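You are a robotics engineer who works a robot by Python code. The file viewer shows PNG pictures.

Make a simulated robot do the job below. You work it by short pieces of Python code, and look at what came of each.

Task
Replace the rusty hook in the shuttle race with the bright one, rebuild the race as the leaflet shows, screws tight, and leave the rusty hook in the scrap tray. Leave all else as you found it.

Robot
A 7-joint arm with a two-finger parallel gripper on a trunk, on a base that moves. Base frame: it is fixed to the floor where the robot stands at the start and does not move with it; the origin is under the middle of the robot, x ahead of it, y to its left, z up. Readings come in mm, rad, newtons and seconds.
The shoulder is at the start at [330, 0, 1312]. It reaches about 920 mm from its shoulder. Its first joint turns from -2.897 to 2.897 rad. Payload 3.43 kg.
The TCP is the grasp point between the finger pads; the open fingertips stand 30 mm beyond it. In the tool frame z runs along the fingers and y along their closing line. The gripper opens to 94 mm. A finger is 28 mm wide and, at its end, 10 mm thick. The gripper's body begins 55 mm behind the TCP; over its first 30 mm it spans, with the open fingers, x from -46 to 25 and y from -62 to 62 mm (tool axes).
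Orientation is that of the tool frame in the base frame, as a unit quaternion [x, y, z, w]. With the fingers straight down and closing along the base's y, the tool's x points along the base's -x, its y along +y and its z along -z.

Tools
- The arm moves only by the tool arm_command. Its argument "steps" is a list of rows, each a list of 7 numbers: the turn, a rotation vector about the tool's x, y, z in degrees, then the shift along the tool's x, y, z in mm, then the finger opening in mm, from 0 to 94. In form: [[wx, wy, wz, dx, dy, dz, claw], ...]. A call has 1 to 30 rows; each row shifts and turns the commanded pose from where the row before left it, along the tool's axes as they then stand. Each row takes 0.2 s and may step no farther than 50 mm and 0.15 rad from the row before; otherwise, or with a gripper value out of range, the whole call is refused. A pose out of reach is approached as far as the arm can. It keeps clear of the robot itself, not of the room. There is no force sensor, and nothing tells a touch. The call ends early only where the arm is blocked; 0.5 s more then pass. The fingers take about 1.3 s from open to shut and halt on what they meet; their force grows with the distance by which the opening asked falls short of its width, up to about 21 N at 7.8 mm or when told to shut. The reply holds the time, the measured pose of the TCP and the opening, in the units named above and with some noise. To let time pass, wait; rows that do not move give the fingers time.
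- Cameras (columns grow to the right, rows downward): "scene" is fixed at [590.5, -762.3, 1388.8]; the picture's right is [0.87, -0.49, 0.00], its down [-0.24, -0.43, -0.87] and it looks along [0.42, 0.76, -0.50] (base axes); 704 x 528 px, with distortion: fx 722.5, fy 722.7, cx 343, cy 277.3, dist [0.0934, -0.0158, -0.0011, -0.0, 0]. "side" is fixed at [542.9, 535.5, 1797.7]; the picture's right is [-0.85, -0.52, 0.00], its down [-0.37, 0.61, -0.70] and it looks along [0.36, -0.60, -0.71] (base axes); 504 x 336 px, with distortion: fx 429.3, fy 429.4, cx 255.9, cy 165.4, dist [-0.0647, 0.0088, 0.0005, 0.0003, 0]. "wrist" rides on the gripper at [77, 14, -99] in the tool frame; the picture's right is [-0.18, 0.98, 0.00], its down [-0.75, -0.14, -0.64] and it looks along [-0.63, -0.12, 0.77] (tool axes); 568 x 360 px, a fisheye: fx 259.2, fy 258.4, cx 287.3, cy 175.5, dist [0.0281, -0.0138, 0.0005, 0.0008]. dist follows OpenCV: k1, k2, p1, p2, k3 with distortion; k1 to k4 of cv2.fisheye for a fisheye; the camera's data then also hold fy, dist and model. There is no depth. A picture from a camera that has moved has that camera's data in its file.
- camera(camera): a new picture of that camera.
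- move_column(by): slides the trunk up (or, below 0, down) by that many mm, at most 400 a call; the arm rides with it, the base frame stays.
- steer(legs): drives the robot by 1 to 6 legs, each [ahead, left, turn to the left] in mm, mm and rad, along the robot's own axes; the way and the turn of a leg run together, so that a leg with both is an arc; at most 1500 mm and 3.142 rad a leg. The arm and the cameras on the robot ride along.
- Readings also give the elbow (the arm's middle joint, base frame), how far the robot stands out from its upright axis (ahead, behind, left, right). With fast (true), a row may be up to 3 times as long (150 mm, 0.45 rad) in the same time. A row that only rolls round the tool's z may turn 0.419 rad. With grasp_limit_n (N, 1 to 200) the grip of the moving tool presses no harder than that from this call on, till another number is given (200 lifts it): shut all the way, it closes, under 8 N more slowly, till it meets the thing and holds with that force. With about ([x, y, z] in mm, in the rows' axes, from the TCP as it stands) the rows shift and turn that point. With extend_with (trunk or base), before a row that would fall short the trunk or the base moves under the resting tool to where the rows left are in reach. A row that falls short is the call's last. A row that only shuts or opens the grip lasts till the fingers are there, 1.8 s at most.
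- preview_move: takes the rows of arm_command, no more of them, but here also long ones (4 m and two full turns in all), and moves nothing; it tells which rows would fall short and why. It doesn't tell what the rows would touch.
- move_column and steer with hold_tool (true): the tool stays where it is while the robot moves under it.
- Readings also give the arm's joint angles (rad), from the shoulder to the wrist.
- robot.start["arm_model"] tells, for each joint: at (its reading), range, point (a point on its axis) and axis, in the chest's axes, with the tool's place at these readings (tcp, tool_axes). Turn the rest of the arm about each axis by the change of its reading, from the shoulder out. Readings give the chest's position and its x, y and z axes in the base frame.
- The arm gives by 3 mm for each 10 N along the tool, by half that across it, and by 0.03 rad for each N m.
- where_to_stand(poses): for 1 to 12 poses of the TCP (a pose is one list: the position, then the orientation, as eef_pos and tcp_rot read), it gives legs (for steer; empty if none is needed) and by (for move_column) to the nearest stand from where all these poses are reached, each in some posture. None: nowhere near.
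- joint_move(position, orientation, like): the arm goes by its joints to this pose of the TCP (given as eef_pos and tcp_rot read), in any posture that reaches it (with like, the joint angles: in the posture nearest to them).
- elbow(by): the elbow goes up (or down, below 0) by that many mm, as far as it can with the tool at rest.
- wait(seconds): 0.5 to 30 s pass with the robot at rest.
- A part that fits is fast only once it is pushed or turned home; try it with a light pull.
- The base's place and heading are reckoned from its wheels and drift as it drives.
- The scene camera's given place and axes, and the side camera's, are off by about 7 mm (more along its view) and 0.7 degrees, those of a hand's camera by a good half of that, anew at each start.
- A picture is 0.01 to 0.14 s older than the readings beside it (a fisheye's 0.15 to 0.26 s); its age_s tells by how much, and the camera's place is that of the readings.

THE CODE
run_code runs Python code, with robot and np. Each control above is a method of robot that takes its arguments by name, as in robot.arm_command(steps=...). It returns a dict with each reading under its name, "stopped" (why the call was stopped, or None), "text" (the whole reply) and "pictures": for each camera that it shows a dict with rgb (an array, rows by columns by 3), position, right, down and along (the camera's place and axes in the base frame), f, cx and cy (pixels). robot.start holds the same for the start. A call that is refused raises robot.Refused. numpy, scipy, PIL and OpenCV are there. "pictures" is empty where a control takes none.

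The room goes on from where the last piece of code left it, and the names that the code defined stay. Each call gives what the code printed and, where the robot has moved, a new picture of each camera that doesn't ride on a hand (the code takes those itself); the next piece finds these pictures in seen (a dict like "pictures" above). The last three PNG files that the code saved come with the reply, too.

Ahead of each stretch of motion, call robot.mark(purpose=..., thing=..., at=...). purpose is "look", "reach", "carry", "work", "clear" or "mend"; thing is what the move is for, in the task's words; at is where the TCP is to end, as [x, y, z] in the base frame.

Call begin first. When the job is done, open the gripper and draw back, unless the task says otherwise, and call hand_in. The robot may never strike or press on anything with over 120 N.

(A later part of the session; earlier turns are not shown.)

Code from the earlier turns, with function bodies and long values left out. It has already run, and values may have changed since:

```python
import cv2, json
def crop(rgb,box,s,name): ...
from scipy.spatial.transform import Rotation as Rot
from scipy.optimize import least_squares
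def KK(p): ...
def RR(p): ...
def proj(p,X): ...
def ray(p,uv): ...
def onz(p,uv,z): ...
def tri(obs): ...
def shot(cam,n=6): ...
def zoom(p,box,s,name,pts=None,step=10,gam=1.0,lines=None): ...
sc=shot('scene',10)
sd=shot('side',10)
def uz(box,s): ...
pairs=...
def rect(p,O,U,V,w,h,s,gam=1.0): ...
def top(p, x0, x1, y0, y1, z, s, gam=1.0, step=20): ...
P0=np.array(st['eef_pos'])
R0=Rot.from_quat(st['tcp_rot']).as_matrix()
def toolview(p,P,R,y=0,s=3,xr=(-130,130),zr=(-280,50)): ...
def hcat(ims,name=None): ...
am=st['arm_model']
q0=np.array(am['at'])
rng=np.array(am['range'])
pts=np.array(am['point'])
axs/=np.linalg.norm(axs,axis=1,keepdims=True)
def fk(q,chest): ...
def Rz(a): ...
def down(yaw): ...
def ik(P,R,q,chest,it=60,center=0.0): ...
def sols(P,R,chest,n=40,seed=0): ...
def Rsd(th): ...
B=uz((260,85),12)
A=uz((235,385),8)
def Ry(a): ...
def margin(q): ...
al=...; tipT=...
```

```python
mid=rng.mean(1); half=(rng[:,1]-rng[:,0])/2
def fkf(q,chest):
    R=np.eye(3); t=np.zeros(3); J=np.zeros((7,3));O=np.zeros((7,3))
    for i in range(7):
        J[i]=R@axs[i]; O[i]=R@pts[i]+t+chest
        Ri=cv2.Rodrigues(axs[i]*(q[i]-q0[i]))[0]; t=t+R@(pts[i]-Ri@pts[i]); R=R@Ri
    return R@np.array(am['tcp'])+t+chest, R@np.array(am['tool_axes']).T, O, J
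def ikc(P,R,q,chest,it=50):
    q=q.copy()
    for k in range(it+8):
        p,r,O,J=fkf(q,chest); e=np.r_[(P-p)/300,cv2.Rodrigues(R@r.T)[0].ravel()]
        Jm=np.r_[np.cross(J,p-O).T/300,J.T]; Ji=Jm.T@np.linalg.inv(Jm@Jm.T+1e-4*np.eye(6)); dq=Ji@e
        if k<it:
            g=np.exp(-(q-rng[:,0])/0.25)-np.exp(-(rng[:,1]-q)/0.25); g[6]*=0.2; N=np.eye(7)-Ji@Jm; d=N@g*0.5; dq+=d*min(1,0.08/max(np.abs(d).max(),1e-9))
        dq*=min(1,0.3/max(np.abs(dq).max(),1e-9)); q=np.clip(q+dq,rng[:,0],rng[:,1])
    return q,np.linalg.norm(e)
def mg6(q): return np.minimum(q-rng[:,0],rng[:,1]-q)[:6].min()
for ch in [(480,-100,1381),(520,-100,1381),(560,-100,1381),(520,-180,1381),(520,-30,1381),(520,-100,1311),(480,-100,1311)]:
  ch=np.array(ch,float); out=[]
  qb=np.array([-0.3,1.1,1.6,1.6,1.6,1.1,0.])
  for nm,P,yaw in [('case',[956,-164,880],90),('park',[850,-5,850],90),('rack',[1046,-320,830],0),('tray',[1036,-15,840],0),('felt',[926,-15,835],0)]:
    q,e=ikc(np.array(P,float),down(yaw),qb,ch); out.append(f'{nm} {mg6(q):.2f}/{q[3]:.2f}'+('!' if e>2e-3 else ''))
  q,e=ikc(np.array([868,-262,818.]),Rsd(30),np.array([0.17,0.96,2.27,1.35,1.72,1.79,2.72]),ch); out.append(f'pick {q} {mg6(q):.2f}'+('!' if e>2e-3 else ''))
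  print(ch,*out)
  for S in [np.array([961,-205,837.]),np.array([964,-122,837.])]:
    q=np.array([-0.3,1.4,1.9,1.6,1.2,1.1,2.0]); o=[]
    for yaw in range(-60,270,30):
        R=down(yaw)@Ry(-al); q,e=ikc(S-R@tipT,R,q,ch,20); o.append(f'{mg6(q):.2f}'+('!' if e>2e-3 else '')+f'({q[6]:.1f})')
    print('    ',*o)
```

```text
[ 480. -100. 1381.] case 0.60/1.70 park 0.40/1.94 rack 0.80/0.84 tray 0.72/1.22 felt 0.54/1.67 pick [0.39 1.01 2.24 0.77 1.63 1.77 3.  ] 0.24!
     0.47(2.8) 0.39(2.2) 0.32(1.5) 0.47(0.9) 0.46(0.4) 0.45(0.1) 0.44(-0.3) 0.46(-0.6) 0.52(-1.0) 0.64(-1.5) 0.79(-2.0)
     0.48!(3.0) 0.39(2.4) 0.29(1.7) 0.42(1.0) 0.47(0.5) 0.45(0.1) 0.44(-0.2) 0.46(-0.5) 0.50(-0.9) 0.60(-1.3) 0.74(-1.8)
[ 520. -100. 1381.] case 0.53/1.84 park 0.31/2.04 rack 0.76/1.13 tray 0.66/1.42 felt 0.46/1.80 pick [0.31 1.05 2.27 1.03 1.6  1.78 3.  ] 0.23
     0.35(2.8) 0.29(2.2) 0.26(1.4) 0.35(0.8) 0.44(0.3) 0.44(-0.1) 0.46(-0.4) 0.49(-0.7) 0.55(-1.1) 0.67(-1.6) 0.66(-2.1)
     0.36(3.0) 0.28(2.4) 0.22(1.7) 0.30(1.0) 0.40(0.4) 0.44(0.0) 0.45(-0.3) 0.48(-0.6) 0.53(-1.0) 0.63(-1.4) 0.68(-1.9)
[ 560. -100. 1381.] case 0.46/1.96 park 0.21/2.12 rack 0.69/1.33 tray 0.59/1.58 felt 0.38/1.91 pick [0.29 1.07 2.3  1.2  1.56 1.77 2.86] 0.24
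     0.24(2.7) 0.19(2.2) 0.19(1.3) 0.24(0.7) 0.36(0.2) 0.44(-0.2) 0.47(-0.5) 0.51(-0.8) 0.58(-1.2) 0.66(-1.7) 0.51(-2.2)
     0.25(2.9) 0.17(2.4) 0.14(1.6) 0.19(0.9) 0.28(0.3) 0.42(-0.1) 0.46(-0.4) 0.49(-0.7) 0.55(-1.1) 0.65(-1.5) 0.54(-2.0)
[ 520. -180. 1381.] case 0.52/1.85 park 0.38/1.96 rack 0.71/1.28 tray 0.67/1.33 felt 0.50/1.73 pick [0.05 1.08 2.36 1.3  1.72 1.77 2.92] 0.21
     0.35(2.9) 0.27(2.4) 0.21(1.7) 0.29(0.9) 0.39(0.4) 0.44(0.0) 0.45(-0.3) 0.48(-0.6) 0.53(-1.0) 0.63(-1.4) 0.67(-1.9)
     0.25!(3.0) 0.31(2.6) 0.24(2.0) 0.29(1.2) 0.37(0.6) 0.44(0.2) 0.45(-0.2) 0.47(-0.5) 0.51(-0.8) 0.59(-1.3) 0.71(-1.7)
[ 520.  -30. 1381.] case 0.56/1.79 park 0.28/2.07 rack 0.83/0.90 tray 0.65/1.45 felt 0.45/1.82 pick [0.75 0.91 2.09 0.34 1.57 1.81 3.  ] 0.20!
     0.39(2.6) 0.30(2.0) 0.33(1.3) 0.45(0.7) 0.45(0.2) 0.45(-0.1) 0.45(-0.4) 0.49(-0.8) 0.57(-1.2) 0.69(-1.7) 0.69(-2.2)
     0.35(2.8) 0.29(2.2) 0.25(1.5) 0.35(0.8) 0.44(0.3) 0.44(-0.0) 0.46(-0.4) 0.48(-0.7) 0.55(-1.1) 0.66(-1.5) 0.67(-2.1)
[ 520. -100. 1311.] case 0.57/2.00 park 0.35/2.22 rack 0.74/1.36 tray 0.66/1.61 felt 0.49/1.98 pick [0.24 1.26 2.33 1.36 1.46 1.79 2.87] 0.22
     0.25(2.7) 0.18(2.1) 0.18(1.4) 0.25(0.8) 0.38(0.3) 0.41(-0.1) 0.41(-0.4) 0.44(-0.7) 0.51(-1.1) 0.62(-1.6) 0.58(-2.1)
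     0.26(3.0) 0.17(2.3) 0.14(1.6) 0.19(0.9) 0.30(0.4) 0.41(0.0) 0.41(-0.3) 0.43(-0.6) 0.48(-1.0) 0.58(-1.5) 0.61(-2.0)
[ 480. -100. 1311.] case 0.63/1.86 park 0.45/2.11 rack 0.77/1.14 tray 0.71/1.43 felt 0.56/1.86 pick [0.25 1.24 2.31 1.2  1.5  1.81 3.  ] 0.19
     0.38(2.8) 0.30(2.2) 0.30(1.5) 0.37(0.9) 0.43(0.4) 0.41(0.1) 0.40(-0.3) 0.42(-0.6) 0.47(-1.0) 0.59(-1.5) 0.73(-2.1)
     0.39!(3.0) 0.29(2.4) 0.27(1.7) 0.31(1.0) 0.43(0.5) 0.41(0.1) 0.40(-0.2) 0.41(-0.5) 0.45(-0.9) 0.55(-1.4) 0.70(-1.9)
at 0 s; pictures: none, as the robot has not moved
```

```python
def Rsd(th,az):   # az: direction of fingers in the plane, degrees from +x
    t=np.radians(th); d=np.array([np.cos(np.radians(az)),np.sin(np.radians(az)),0]); z=d*np.cos(t)+np.array([0,0,-np.sin(t)]); x=d*np.sin(t)+np.array([0,0,np.cos(t)]); return np.c_[x,np.cross(z,x),z]
al=21; tipT=np.array([153*np.sin(np.radians(al)),0,25+153*np.cos(np.radians(al))])
for ch in [(500,-100,1381),(540,-100,1381),(540,-160,1381),(540,-40,1381),(540,-100,1311),(500,-140,1311)]:
  ch=np.array(ch,float); out=[]
  qb=np.array([-0.3,1.1,1.6,1.6,-1.5,-1.1,0.])
  for nm,P,yaw in [('case',[956,-164,880],-90),('park',[850,-5,850],-90),('rack',[1046,-320,830],0),('tray',[1036,-15,840],0),('felt',[926,-15,835],0)]:
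    q,e=ikc(np.array(P,float),down(yaw),qb,ch); out.append(f'{nm} {mg6(q):.2f}/{q[3]:.2f}'+('!' if e>2e-3 else ''))
  print(ch,*out)
  for az in [98,88]:
    q,e=ikc(np.array([860,-245,817.]),Rsd(25,az),np.array([0.3,1.2,2.4,1.0,-1.7,-1.7,0]),ch); O,J=fkf(q,ch)[2:]; print(f'     pick {q} {mg6(q):.2f}'+('!' if e>2e-3 else ''),O[3].round(),(O[5]-64.6*J[5]).round())
  for S in [np.array([961,-205,837.]),np.array([964,-122,837.])]:
    q=np.array([-0.3,1.4,1.9,1.6,-1.2,-1.1,2.5]); o=[]
    for yaw in range(-210,121,30):
        R=down(yaw)@Ry(-al); q,e=ikc(S-R@tipT,R,q,ch,20); o.append(f'{mg6(q):.2f}'+('!' if e>2e-3 else '')+f'({q[6]:.1f})')
    print('    ',*o)
```

```text
[ 500. -100. 1381.] case 0.71/1.40 park 0.61/1.67 rack 0.48/0.52 tray 0.80/0.90 felt 0.73/1.39
     pick [ 0.43  0.91  1.89  0.31 -1.06 -1.86  0.46] 0.15 [ 745. -251. 1145.] [ 941. -409.  930.]
     pick [ 0.36  0.96  2.09  0.55 -1.12 -1.83  0.4 ] 0.18 [ 763. -235. 1154.] [ 913. -422.  927.]
     0.46(2.8) 0.50(2.4) 0.59(1.9) 0.71(1.4) 0.81(0.8) 0.80(0.2) 0.69(-0.5) 0.60(-1.2) 0.53(-1.9) 0.49(-2.3) 0.46(-2.7) 0.43!(-3.0)
     0.46(2.9) 0.49(2.5) 0.56(2.1) 0.67(1.6) 0.78(1.0) 0.82(0.4) 0.69(-0.3) 0.63(-1.0) 0.54(-1.7) 0.50(-2.2) 0.47(-2.6) 0.44(-3.0)
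[ 540. -100. 1381.] case 0.69/1.55 park 0.53/1.79 rack 0.78/0.81 tray 0.77/1.11 felt 0.68/1.53
     pick [ 0.34  0.97  2.15  0.59 -1.32 -1.86  0.25] 0.15 [ 806. -228. 1154.] [ 947. -414.  918.]
     pick [ 0.33  0.99  2.2   0.73 -1.24 -1.84  0.24] 0.17 [ 812. -226. 1160.] [ 916. -426.  918.]
     0.48(2.7) 0.53(2.3) 0.61(1.8) 0.72(1.3) 0.81(0.7) 0.66(0.1) 0.55(-0.6) 0.54(-1.3) 0.51(-2.0) 0.48(-2.5) 0.45(-2.8) 0.39!(-3.0)
     0.48(2.8) 0.51(2.4) 0.58(2.0) 0.68(1.5) 0.78(1.0) 0.69(0.3) 0.56(-0.4) 0.50(-1.1) 0.53(-1.8) 0.49(-2.3) 0.46(-2.7) 0.39!(-3.0)
[ 540. -160. 1381.] case 0.69/1.57 park 0.57/1.72 rack 0.80/0.94 tray 0.78/1.05 felt 0.71/1.47
     pick [ 0.13  1.    2.24  0.82 -1.28 -1.84  0.17] 0.17 [ 833. -229. 1161.] [ 948. -416.  913.]
     pick [ 0.14  1.02  2.27  0.94 -1.18 -1.83  0.17] 0.17 [ 836. -229. 1165.] [ 917. -428.  914.]
     0.48(2.8) 0.52(2.4) 0.59(1.9) 0.69(1.5) 0.79(0.9) 0.67(0.2) 0.54(-0.4) 0.50(-1.2) 0.52(-1.9) 0.49(-2.4) 0.46(-2.8) 0.38!(-3.0)
     0.47(2.9) 0.50(2.5) 0.56(2.1) 0.66(1.6) 0.76(1.1) 0.73(0.5) 0.59(-0.2) 0.51(-0.9) 0.54(-1.6) 0.50(-2.2) 0.47(-2.6) 0.44(-3.0)
[ 540.  -40. 1381.] case 0.70/1.50 park 0.51/1.83 rack 0.58/0.62 tray 0.76/1.15 felt 0.67/1.56
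     pick [ 0.65  0.8   0.75  0.23 -0.05 -1.97  0.53] 0.04 [ 752. -232. 1142.] [ 939. -408.  933.]
     pick [ 0.58  0.93  1.99  0.39 -1.17 -1.86  0.41] 0.15 [ 762. -226. 1147.] [ 913. -422.  927.]
     0.48(2.7) 0.54(2.2) 0.63(1.8) 0.74(1.2) 0.82(0.6) 0.69(-0.1) 0.60(-0.8) 0.56(-1.5) 0.51(-2.1) 0.48(-2.5) 0.45(-2.9) 0.45!(-3.0)
     0.48(2.7) 0.52(2.3) 0.61(1.9) 0.71(1.4) 0.80(0.8) 0.67(0.1) 0.55(-0.6) 0.53(-1.3) 0.52(-1.9) 0.49(-2.4) 0.45(-2.8) 0.39!(-3.0)
[ 540. -100. 1311.] case 0.67/1.68 park 0.55/1.94 rack 0.72/1.03 tray 0.70/1.29 felt 0.66/1.69
     pick [ 0.24  1.18  2.31  0.95 -1.54 -1.88  0.08] 0.12 [ 857. -207. 1147.] [ 949. -418.  908.]
     pick [ 0.26  1.2   2.33  1.05 -1.44 -1.87  0.1 ] 0.14 [ 857. -213. 1152.] [ 918. -430.  909.]
     0.43(2.7) 0.49(2.3) 0.57(1.8) 0.68(1.3) 0.74(0.7) 0.59(-0.0) 0.49(-0.7) 0.48(-1.4) 0.50(-2.0) 0.46(-2.5) 0.43(-2.9) 0.45!(-3.0)
     0.43(2.8) 0.47(2.4) 0.54(1.9) 0.64(1.4) 0.74(0.9) 0.61(0.2) 0.48(-0.5) 0.44(-1.2) 0.49(-1.8) 0.47(-2.3) 0.43(-2.7) 0.44!(-3.0)
[ 500. -140. 1311.] case 0.67/1.55 park 0.63/1.78 rack 0.73/0.90 tray 0.72/1.06 felt 0.69/1.52
     pick [ 0.14  1.19  2.3   0.93 -1.43 -1.88  0.18] 0.13 [ 827. -216. 1149.] [ 948. -415.  914.]
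     pick [ 0.15  1.2   2.32  1.05 -1.33 -1.86  0.19] 0.14 [ 829. -217. 1155.] [ 917. -428.  915.]
     0.41(2.8) 0.45(2.4) 0.53(2.0) 0.65(1.4) 0.75(0.8) 0.72(0.2) 0.61(-0.5) 0.58(-1.2) 0.53(-1.8) 0.47(-2.3) 0.43(-2.7) 0.44!(-3.0)
     0.40(3.0) 0.43(2.6) 0.50(2.1) 0.61(1.6) 0.72(1.1) 0.77(0.4) 0.64(-0.3) 0.57(-1.0) 0.55(-1.6) 0.49(-2.2) 0.44(-2.6) 0.42(-2.9)
at 0 s; pictures: none, as the robot has not moved
```

```python
LOG=[]
class S: pass
def upd(r,reset=False):
    S.P=np.array(r['eef_pos'],float); S.R=Rot.from_quat(r['tcp_rot']).as_matrix(); S.g=r['gripper_width']; S.q=np.array(r['joint angles']); S.r=r
    if reset: S.Pc=S.P.copy(); S.Rc=S.R.copy()
def rep(r=None):
    r=r or S.r
    print('t',r['time_s'],'stopped',r['stopped'],'P',S.P,'dP',S.P-S.Pc,'dR',np.degrees(Rot.from_matrix(S.R@S.Rc.T).as_rotvec()),'g',S.g,'q',S.q,'elb',r['elbow'],'chest',r['chest position'])
robot.mark(purpose='reach',thing='bobbin case in the shuttle race',at=[956,-164,880])
r=robot.move_column(by=70); print(r['text'])
r=robot.steer(legs=[[220,-145,0]]); print(r['text'])
upd(r,True); S.gc=94
```

```text
time_s: 1.5
eef_pos: [570.2, -331.8, 1094.8]
tcp_rot: [0.0, 1.0, -0.001, -0.001]
gripper_width: 93.9
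joint angles: [-0.038, 1.216, 1.506, 1.904, -1.253, -1.742, -1.827]
elbow: [679.8, -24.0, 1254.1]
trunk travel left (down, up): [-577.0, 33.0]
robot x, y, heading: [1.3, 5.3, 0.001]
stands out: [754.0, 450.0, 290.0, 394.0]
chest position: [331.1, 0.7, 1382.1]
chest axes: [[1.0, 0.0, -0.0002], [0.0, 1.0, 0.0], [0.0002, 0.0, 1.0]]
time_s: 4.1
eef_pos: [783.3, -476.9, 1096.6]
tcp_rot: [0.002, 1.0, 0.0, 0.0]
gripper_width: 93.9
joint angles: [-0.037, 1.216, 1.506, 1.904, -1.253, -1.742, -1.829]
elbow: [898.8, -170.9, 1255.2]
trunk travel left (down, up): [-577.0, 33.0]
robot x, y, heading: [213.9, -139.1, -0.005]
stands out: [754.0, 450.0, 320.0, 395.0]
chest position: [546.3, -143.8, 1381.3]
chest axes: [[1.0, -0.005, -0.0002], [0.005, 1.0, 0.0001], [0.0002, -0.0001, 1.0]]
at 4 s; pictures: scene, side
```

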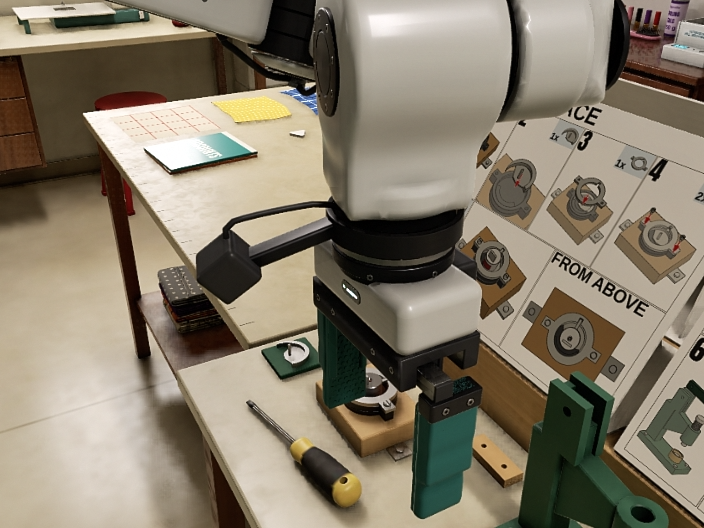

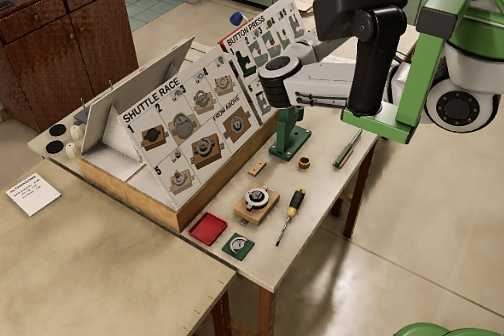

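```python
V={}
def snap(name,n=6,cams=('scene','wrist')):
    d={'P':S.P.copy(),'R':S.R.copy(),'g':S.g,'q':S.q.copy(),'Pc':S.Pc.copy(),'Rc':S.Rc.copy()}
    for c in cams: d[c]=shot(c,n)
    V[name]=d; return d
r=robot.camera(camera='wrist'); print({k:v for k,v in r.items() if k!='pictures'})
v=snap('s1')
pts3=[S.P+S.R@np.array([x,y,z]) for x in (-14,14) for y in (-47,47,-57,57) for z in (30,0)]
zoom(v['scene'],(300,270,500,528),4.5,'a.png',pts=proj(v['scene'],pts3),gam=0.6)
zoom(v['wrist'],(0,0,568,360),2.5,'b.png',pts=proj(v['wrist'],pts3),gam=0.7,step=20)
print((v['wrist']['position']-S.P)@S.R, RR(v['wrist'])@S.R)
```

```text
{'stopped': None, 'text': 'taken', 'taken': ''}
[ 76.66  14.09 -99.3 ] [[-0.19  0.98  0.  ]
 [-0.75 -0.14 -0.64]
 [-0.63 -0.12  0.77]]
at 4 s; pictures: a.png, b.png
```

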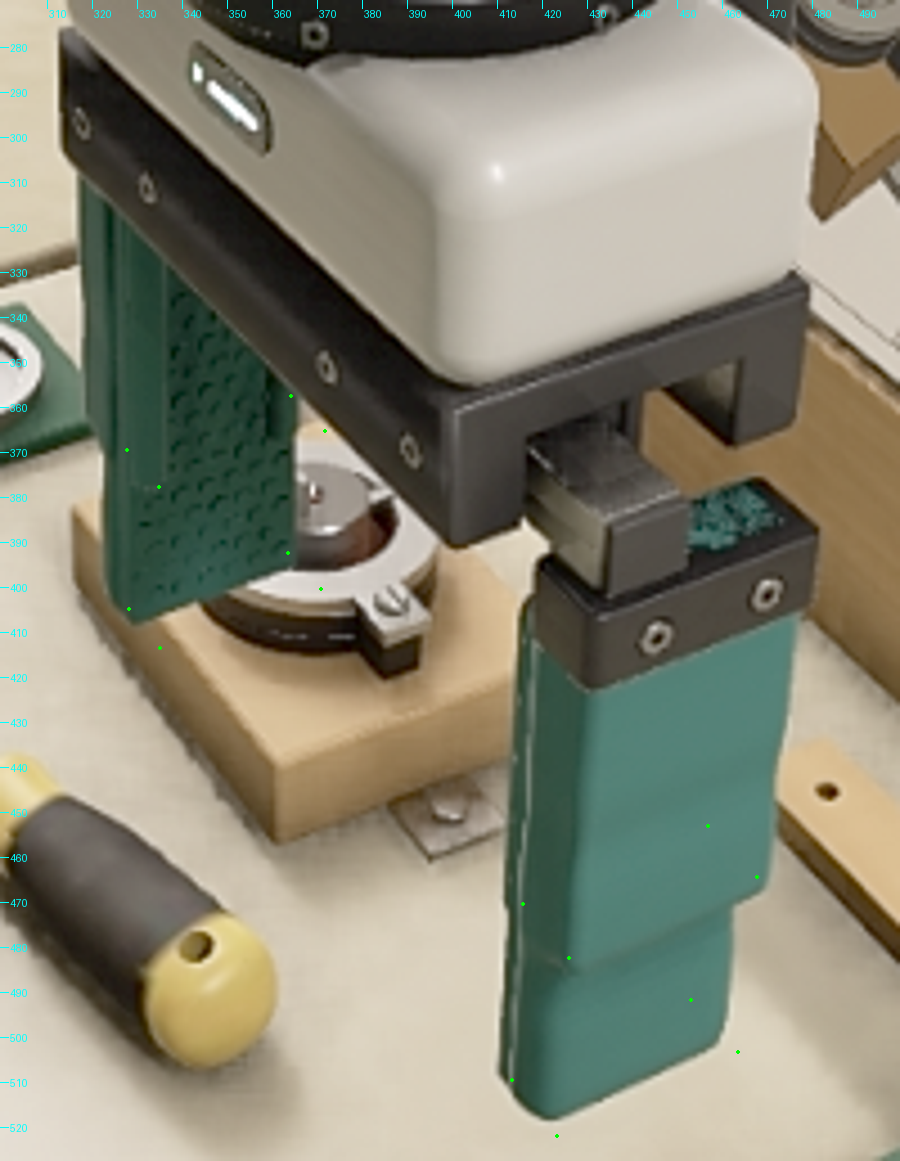

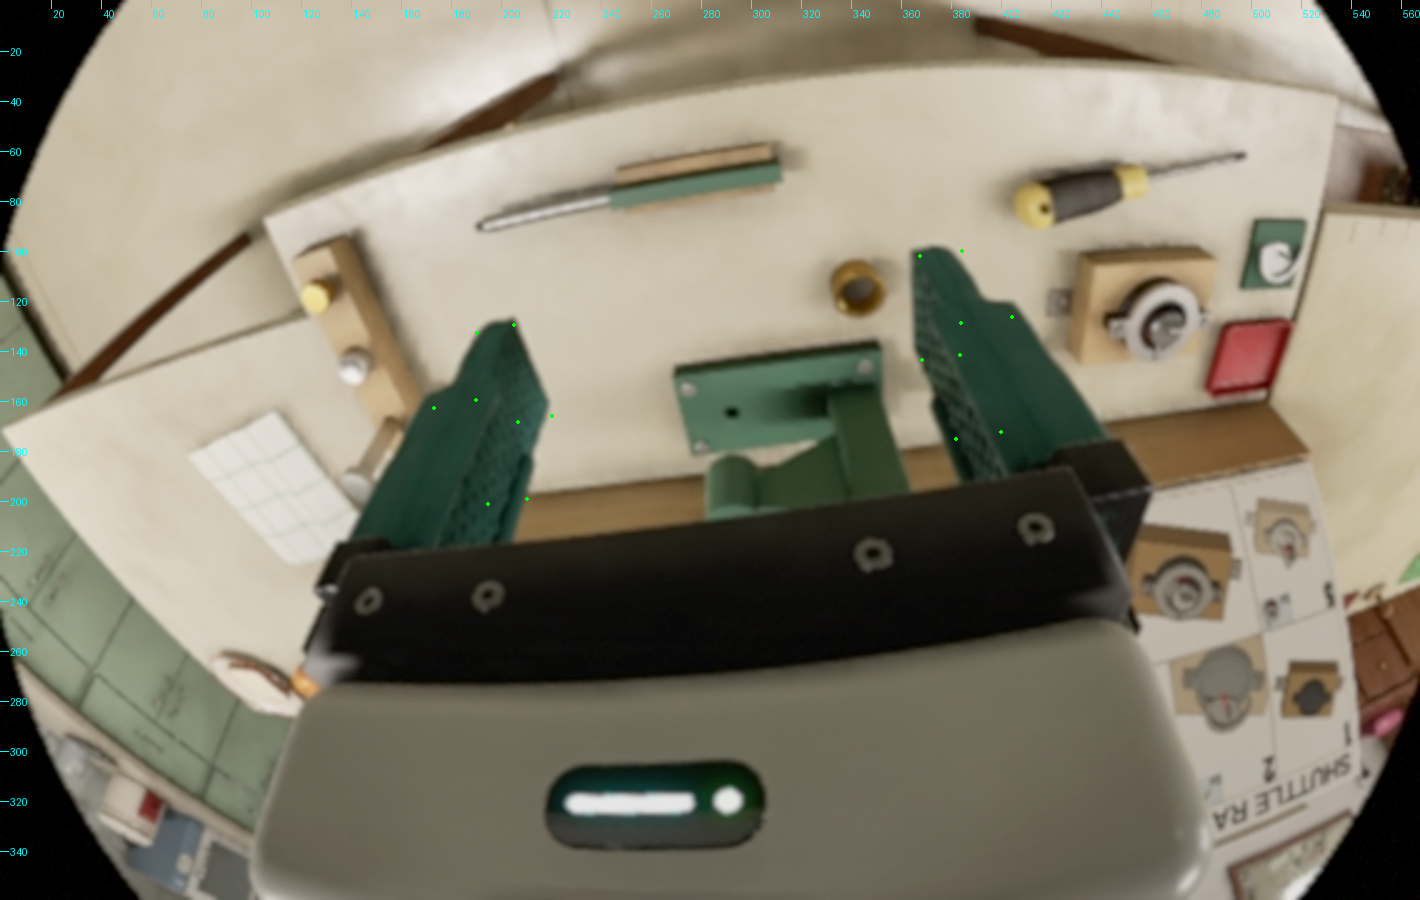

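```python
def rv(M): return Rot.from_matrix(M).as_rotvec()
def mkrows(poses,P=None,R=None):
    P=S.Pc.copy() if P is None else P; R=S.Rc.copy() if R is None else R; rows=[]
    for Pn,Rn,g in poses:
        rows.append([*np.degrees(rv(R.T@Rn)),*(R.T@(Pn-P)),g]); P,R=Pn,Rn
    return [[round(float(a),4) for a in r] for r in rows]
def plan(wps,v=40,w=8,blend=0.35,ease=True):
    """wps: list of (P,R,g[,v]); smooth path from the commanded pose"""
    P,R,g=S.Pc,S.Rc,S.gc; dense=[(P,Rot.from_matrix(R),g)]; K=10
    for wp in wps:
        Pn=np.array(wp[0],float); Rn=R if wp[1] is None else wp[1]; gn=g if wp[2] is None else wp[2]; vv=wp[3] if len(wp)>3 else v
        d=rv(Rn@R.T); n=max(np.linalg.norm(Pn-P)/vv,np.degrees(np.linalg.norm(d))/w,0.3); m=int(np.ceil(n*K))
        for i in range(1,m+1):
            s=i/m; dense.append((P+(Pn-P)*s,Rot.from_rotvec(d*s)*Rot.from_matrix(R),g+(gn-g)*s))
        P,R,g=Pn,Rn,gn
    N=len(dense)-1; h=int(K*blend*2) if ease else 0
    ext=[dense[0]]*(2*h)+dense+[dense[-1]]*(2*h); tot=N+2*h; n=int(np.ceil(tot/K)); out=[]
    for i in range(1,n+1):
        c=h+int(round(tot*i/n)); win=ext[c-h:c+h+1]
        out.append((np.mean([a[0] for a in win],0),Rot.concatenate([a[1] for a in win]).mean().as_matrix(),float(np.mean([a[2] for a in win]))))
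    out[-1]=(P,R,g); return out
def run(poses,quiet=False,**kw):
    for i in range(0,len(poses),30):
        ch=poses[i:i+30]; r=robot.arm_command(steps=mkrows(ch),**kw); upd(r); S.Pc,S.Rc,S.gc=np.array(ch[-1][0],float),ch[-1][1].copy(),ch[-1][2]
        LOG.append((S.Pc.copy(),S.Rc.copy(),S.P.copy(),S.R.copy(),S.q.copy(),S.g))
        if r['stopped'] or 'short' in r['text']: print('!!',r['text']); rep(); return False
    if not quiet: rep()
    return True
def go(wps,v=40,w=8,quiet=False,**kw): return run(plan(wps,v,w),quiet,**kw)
def prev(poses):
    if len(poses)>30: poses=poses[int(np.ceil(len(poses)/30))-1::int(np.ceil(len(poses)/30))][:29]+[poses[-1]]
    print(robot.preview_move(steps=mkrows(poses))['text'])
def grip(g,**kw): return run([(S.Pc,S.Rc,g)],**kw)
ps=plan([([900,-270,1040],down(-55),70),([956,-168,960],down(-91.5),50)])
prev(ps); print(len(ps))
run(ps); print(S.r['text'])
v=snap('s2')
zoom(v['wrist'],(0,0,568,360),2.5,'b.png',gam=0.8,step=20)
```

```text
every row is in reach
13
t 8.3 stopped None P [ 956.2 -168.2  958.6] dP [ 0.2 -0.2 -1.4] dR [0.   0.   0.04] g 49.6 q [-0.85  1.35  1.97  1.73 -1.27 -1.22  0.62] elb [811.0, 103.4, 1283.4] chest [545.1, -143.8, 1381.5]
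time_s: 8.3
eef_pos: [956.2, -168.2, 958.6]
tcp_rot: [0.716, 0.698, 0.0, 0.0]
gripper_width: 49.6
joint angles: [-0.852, 1.353, 1.969, 1.731, -1.274, -1.223, 0.616]
elbow: [811.0, 103.4, 1283.4]
joints allow a turn about the tool's z of: [2.443, -4.189]
trunk travel left (down, up): [-577.0, 33.0]
robot x, y, heading: [213.4, -138.8, -0.005]
stands out: [847.0, 450.0, 322.0, 323.0]
chest position: [545.1, -143.8, 1381.5]
chest axes: [[1.0, -0.0049, -0.0002], [0.0049, 1.0, -0.0001], [0.0002, 0.0001, 1.0]]
at 8 s; pictures: scene, side, b.png
```

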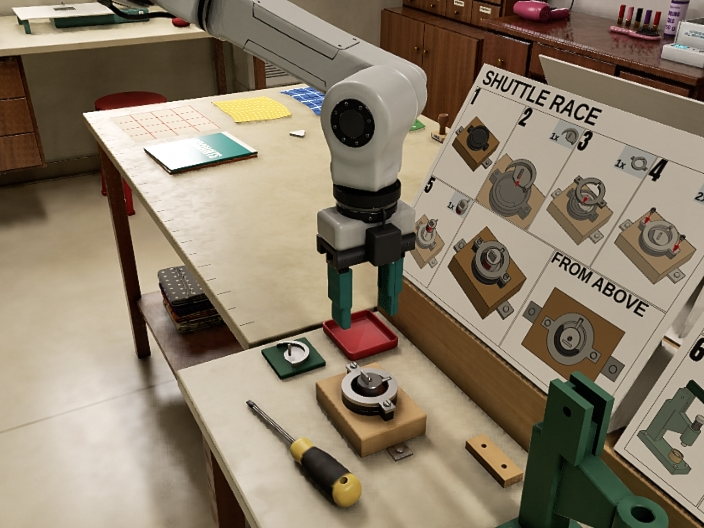

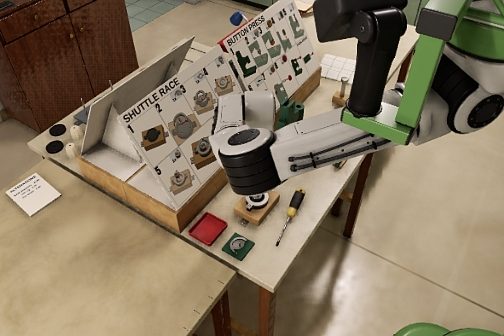

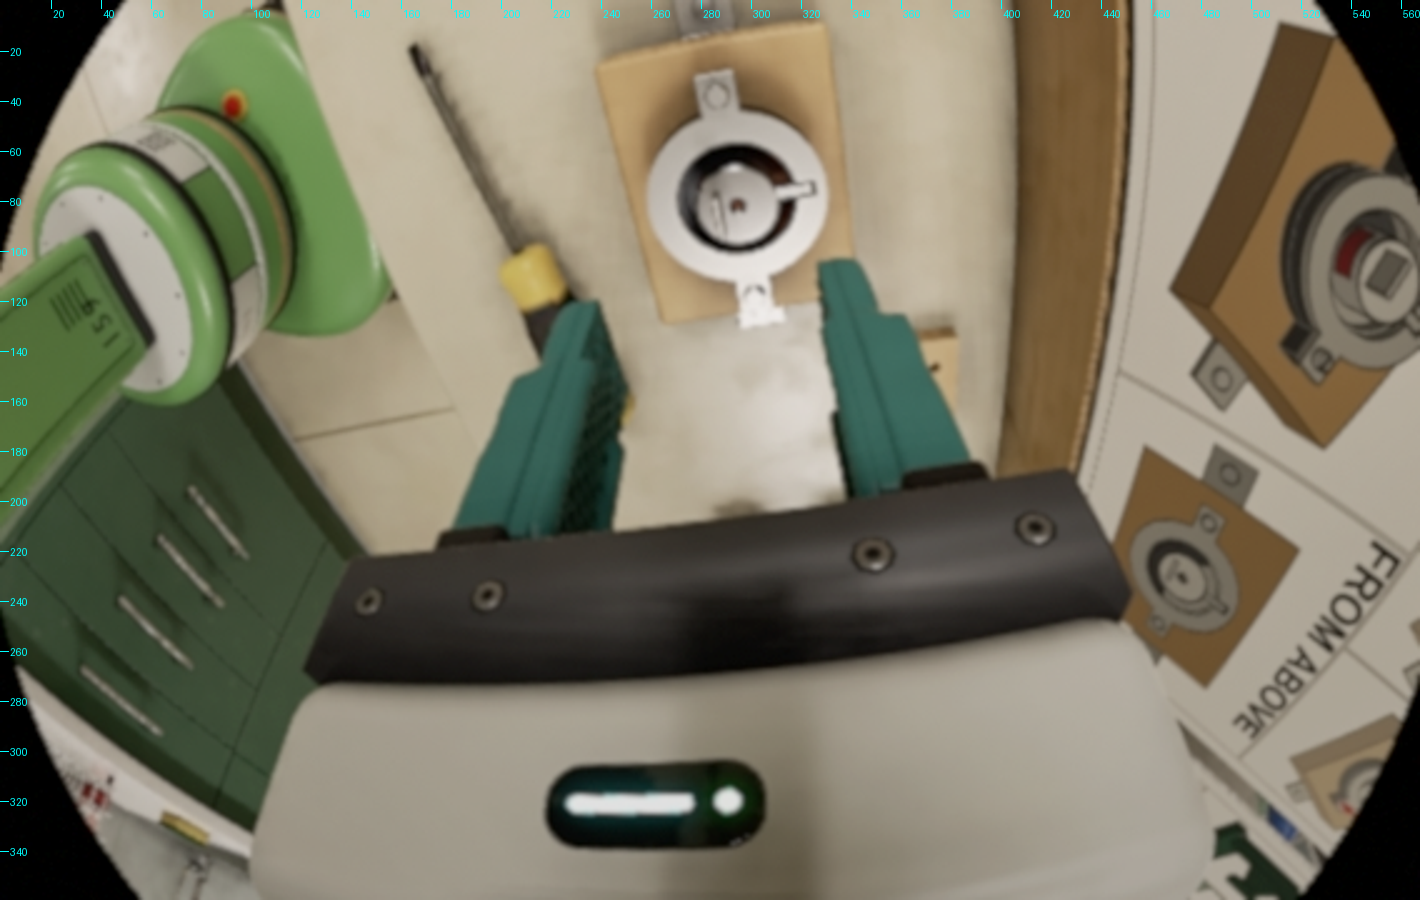

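```python
v=V['s2']
zoom(v['wrist'],(215,0,365,165),7,'a.png')
zoom(v['scene'],(305,185,430,345),7,'b.png',gam=0.6)
zoom(V['s1']['wrist'],(395,45,545,170),8,'c.png')
```

```text
at 8 s; pictures: a.png, b.png, c.png
```

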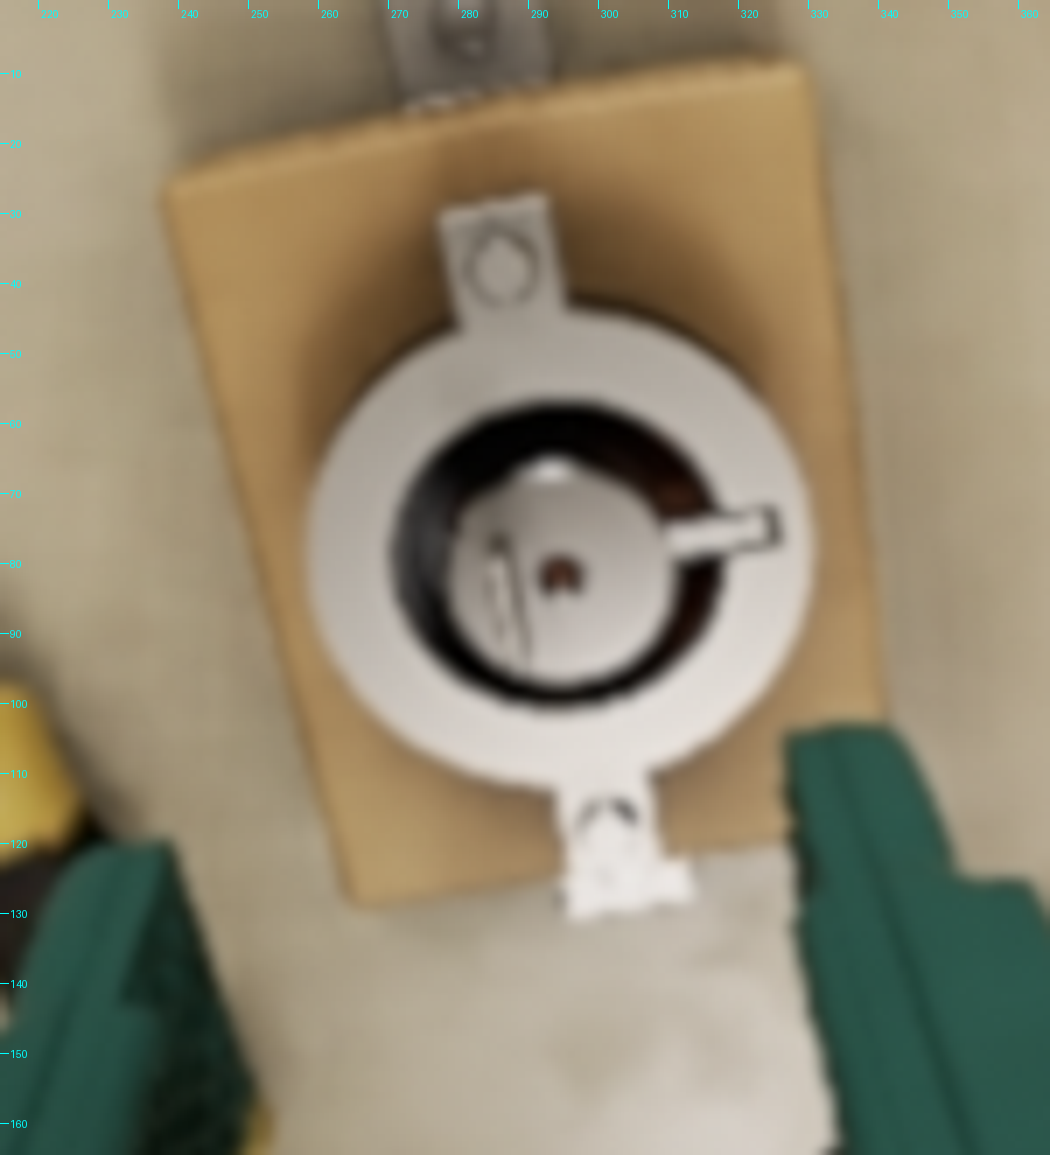

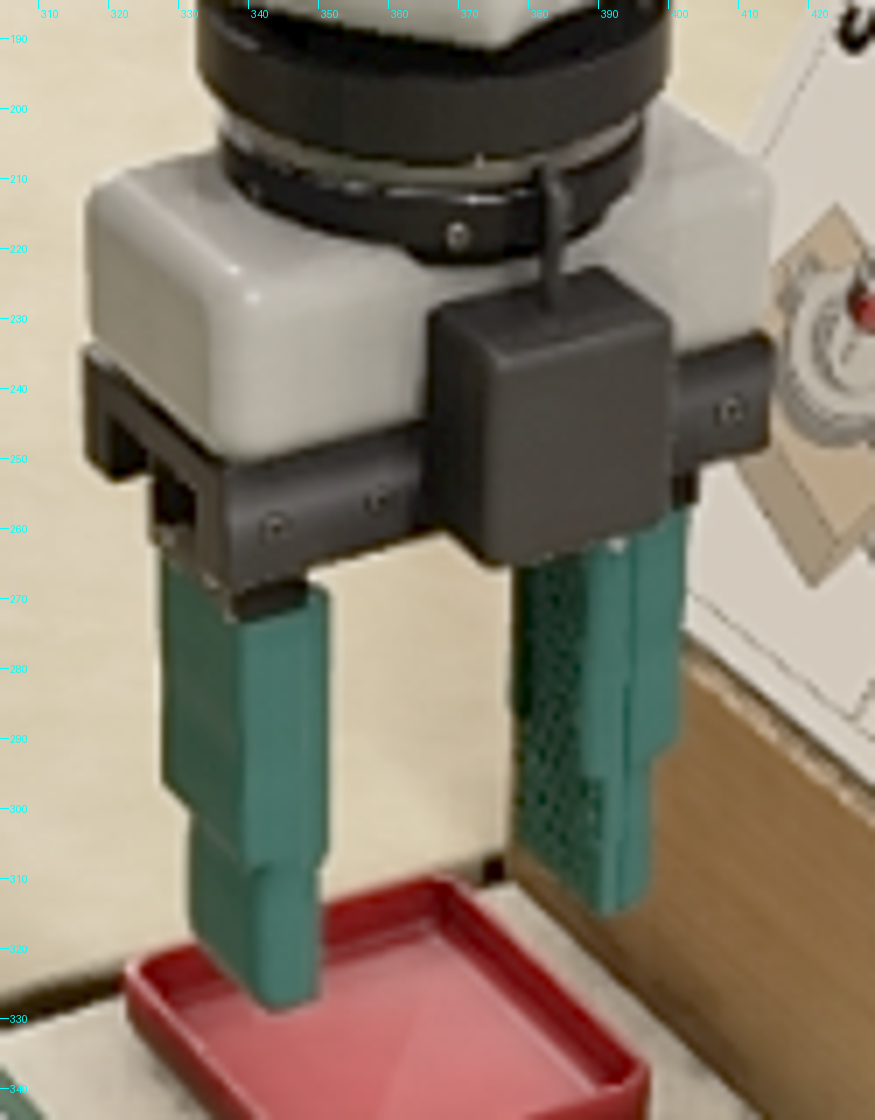

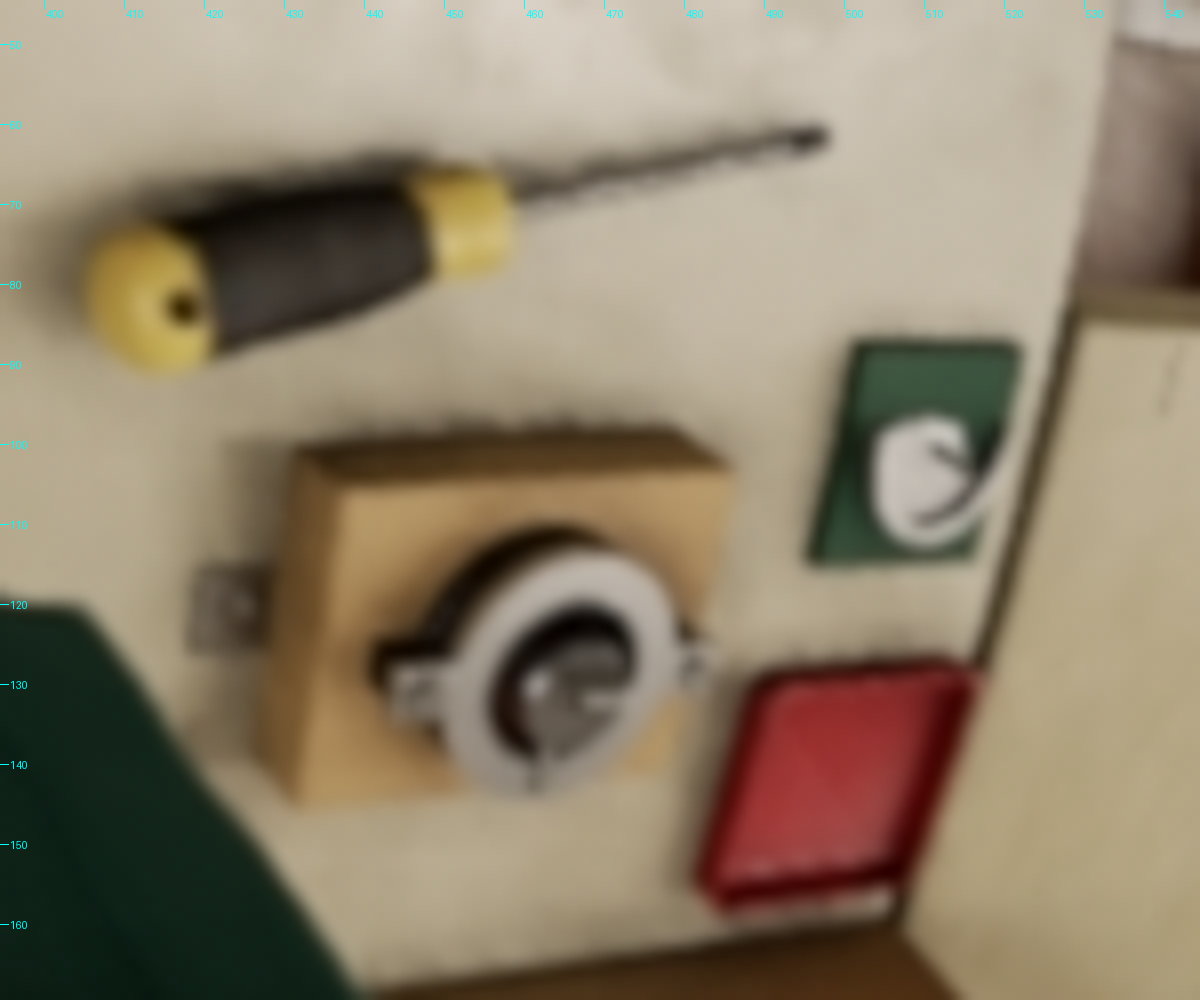

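```python
MOUNT=(np.mean([(V[k]['wrist']['position']-V[k]['P'])@V[k]['R'] for k in V],0),np.mean([RR(V[k]['wrist'])@V[k]['R'] for k in V],0))
u_,s_,vt_=np.linalg.svd(MOUNT[1]); MOUNT=(MOUNT[0],u_@vt_); print(MOUNT)
def rod(v): return cv2.Rodrigues(np.array(v,float))[0]
PAR={}; PRI={}
def par(name,val,sig=None):
    PAR[name]=np.array(val,float).ravel()
    if sig is not None: PRI[name]=(PAR[name].copy(),np.array(sig,float)*np.ones(len(PAR[name])))
    elif name in PRI: del PRI[name]
par('scene',np.zeros(6),[8,8,8,.015,.015,.015]); par('side',np.zeros(6),[10,10,10,.02,.02,.02]); par('wrist',np.zeros(6),[3,3,3,.006,.006,.006])
def tpose(p,vn):
    v=V[vn]; e=p.get('e_'+vn)
    if e is None: return v['P'],v['R']
    return v['P']+e[:3],rod(e[3:])@v['R']
def cam(p,vn,c):
    b=V[vn][c]; o=dict(b); e=p[c]
    if c=='wrist':
        P,R=tpose(p,vn); M=MOUNT[1]@rod(e[3:]).T@R.T; o['position']=P+R@(MOUNT[0]+e[:3])
    else:
        M=RR(b)@rod(e[3:]).T; o['position']=b['position']+e[:3]
    o['right'],o['down'],o['along']=M; return o
def C(vn,c): return cam(PAR,vn,c)
def T(p,vn,X): P,R=tpose(p,vn); return P+np.array(X,float)@R.T
V['s0']={'scene':sc,'side':sd,'P':P0,'R':R0,'g':94}
OBS={}   # name -> (vn,cam,func(p)->Nx3, uv, normals or None, sigma)
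def ob(name,vn,c,f,uv,sig=0.4,n=None): OBS[(name,vn,c)]=(vn,c,f,np.atleast_2d(uv),n,sig)
def wp(name,vn,c,uv,sig=0.4): ob(name,vn,c,lambda p,name=name:p[name][None],uv,sig)
def resid(p,keys):
    out=[]; cc={}
    for k in keys:
        vn,c,f,uv,n,sig=OBS[k]
        if (vn,c) not in cc: cc[(vn,c)]=cam(p,vn,c)
        d=proj(cc[(vn,c)],f(p))-uv
        out.append((d.ravel() if n is None else (d*n).sum(1))/sig)
    return out
def solve(free=None,keys=None,show=True):
    free=list(PAR) if free is None else free; keys=list(OBS) if keys is None else keys
    sz=[len(PAR[k]) for k in free]; off=np.r_[0,np.cumsum(sz)]
    def un(x):
        p=dict(PAR); p.update({k:x[off[i]:off[i+1]] for i,k in enumerate(free)}); return p
    def F(x):
        p=un(x); return np.concatenate(resid(p,keys)+[(p[k]-PRI[k][0])/PRI[k][1] for k in free if k in PRI])
    r=least_squares(F,np.concatenate([PAR[k] for k in free]),loss='soft_l1',f_scale=2,x_scale='jac',max_nfev=30)
    PAR.update(un(r.x)); cov=np.linalg.pinv(r.jac.T@r.jac); S.sd={k:np.sqrt(np.abs(np.diag(cov)))[off[i]:off[i+1]] for i,k in enumerate(free)}
    if show:
        print('rms',np.sqrt(np.mean(r.fun**2)).round(2))
        for k in free: print(k,PAR[k] if len(PAR[k])!=6 else (PAR[k][:3],np.degrees(PAR[k][3:])),'+-',S.sd[k][:3] if len(PAR[k])==6 else S.sd[k])
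for k,(a,b) in pairs.items():
    if k.startswith('tray'): continue
    par(k,tri([(sc,a),(sd,b)])[0]); wp(k,'s0','scene',a,0.5); wp(k,'s0','side',b,0.5)
A=uz((215,0),7)
for k,xy in {'blk-+':(165,182),'blk++':(806,60),'blk--':(350,912),'scr+':(501,268),'scr-':(606,832)}.items(): wp(k,'s2','wrist',A(*xy),0.6)
wp('sdtip','s2','wrist',uz((0,0),2.5)(413,45),0.7)
A=uz((395,45),8)
for k,xy in {'blk-+':(735,468),'blk--':(338,490),'blk+-':(297,806),'scr-':(420,693),'sdhole':(183,307),'sdtip':(829,135),'felt-+':(1022,346),'felt--':(855,343),'felt+-':(810,567)}.items(): wp(k,'s1','wrist',A(*xy),0.6)
par('rail',[25,24,41,-63],[2,5,5,5])
def railpt(vn,sx,iy): return lambda p:T(p,vn,[[sx*p['rail'][0],np.sign(iy)*p['rail'][abs(iy)],p['rail'][3]]])
for vn in ['s1','s2']: par('e_'+vn,np.zeros(6),[.5,.5,.5,.002,.002,.002])
for iy,xy in zip([-2,-1,1,2],[(368,601),(487,596),(873,554),(1035,528)]): ob(f'rail{iy}','s2','wrist',railpt('s2',1,iy),uz((0,0),2.5)(*xy),0.4)
for iy,xy in zip([2,1,-1,-2],[(81,125),(148,188),(327,367),(410,451)]): ob(f'rail{iy}','s1','scene',railpt('s1',1,iy),uz((300,270),4.5)(*xy),0.3)
for iy,xy in zip([-2,-1,2],[(276,526),(377,498),(731,409)]): ob(f'rail{iy}','s2','scene',railpt('s2',-1,iy),uz((305,185),7)(*xy),0.3)
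solve()
def fingerlines(vn,c):
    g=V[vn]['g']/2; L=[]
    for s in (-1,1):
        L.append([[14,s*g,30],[14,s*(g+10),30],[-14,s*(g+10),30],[-14,s*g,30],[14,s*g,30]])
        for x in (-14,14):
            for y in (g,g+10): L.append([[x,s*y,30],[x,s*y,8]])
    return [proj(C(vn,c),T(PAR,vn,l)) for l in L]
zoom(V['s1']['scene'],(300,270,500,528),4.5,'a.png',lines=fingerlines('s1','scene'),gam=0.6)
zoom(V['s2']['scene'],(315,260,415,345),10,'b.png',lines=fingerlines('s2','scene'),gam=0.6)
zoom(V['s2']['wrist'],(190,80,390,210),7,'c.png',lines=fingerlines('s2','wrist'),gam=0.6)
```

```text
(array([ 77.43,  14.5 , -99.35]), array([[-0.19,  0.98,  0.  ],
       [-0.75, -0.14, -0.64],
       [-0.63, -0.12,  0.77]]))
rms 0.45
scene (array([  6.93,   7.36, -10.71]), array([-0.48,  0.38, -0.37])) +- [1.72 2.44 3.3 ]
side (array([-0.07,  1.44,  2.87]), array([0.04, 0.58, 0.11])) +- [7.89 8.06 8.71]
wrist (array([-1.01,  1.15, -2.38]), array([0.14, 0.26, 0.03])) +- [0.71 0.25 2.73]
blk-- [ 916.93 -229.06  803.64] +- [0.8  0.96 3.39]
blk-+ [ 920.86 -110.18  801.4 ] +- [0.79 1.23 3.44]
blk+- [1005.1  -230.45  803.33] +- [1.23 1.37 3.77]
blk++ [1008.8  -112.36  801.65] +- [0.86 1.2  3.6 ]
blkb-+ [ 920.57 -111.72  775.76] +- [1.11 1.64 3.66]
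scr+ [ 963.91 -129.69  826.15] +- [0.73 1.07 3.4 ]
scr- [ 961.16 -212.18  825.75] +- [0.72 0.89 3.35]
felt-+ [900.02  14.98 779.48] +- [1.17 1.99 3.61]
felt++ [965.58  12.65 780.29] +- [1.23 1.94 3.68]
felt+- [964.68 -53.83 780.05] +- [1.14 1.72 3.67]
felt-- [898.27 -52.66 779.23] +- [1.12 1.8  3.61]
hole+ [1045.31 -289.27  785.53] +- [1.52 1.47 4.03]
hole- [1044.11 -325.51  785.81] +- [1.59 1.47 4.09]
sdtip [841.12 -76.63 779.55] +- [1.02 1.49 3.43]
sdhole [ 867.98 -274.55  807.41] +- [1.05 1.37 3.68]
pin [926.79 -21.25 803.22] +- [1.18 1.92 3.57]
rail [ 23.93  21.61  39.3  -59.39] +- [0.57 0.19 0.31 2.78]
e_s1 (array([-0.09, -0.16, -0.24]), array([-0.08,  0.02,  0.03])) +- [0.49 0.5  0.5 ]
e_s2 (array([0.06, 0.13, 0.27]), array([-0.01,  0.01, -0.03])) +- [0.49 0.5  0.5 ]
at 8 s; pictures: a.png, b.png, c.png
```

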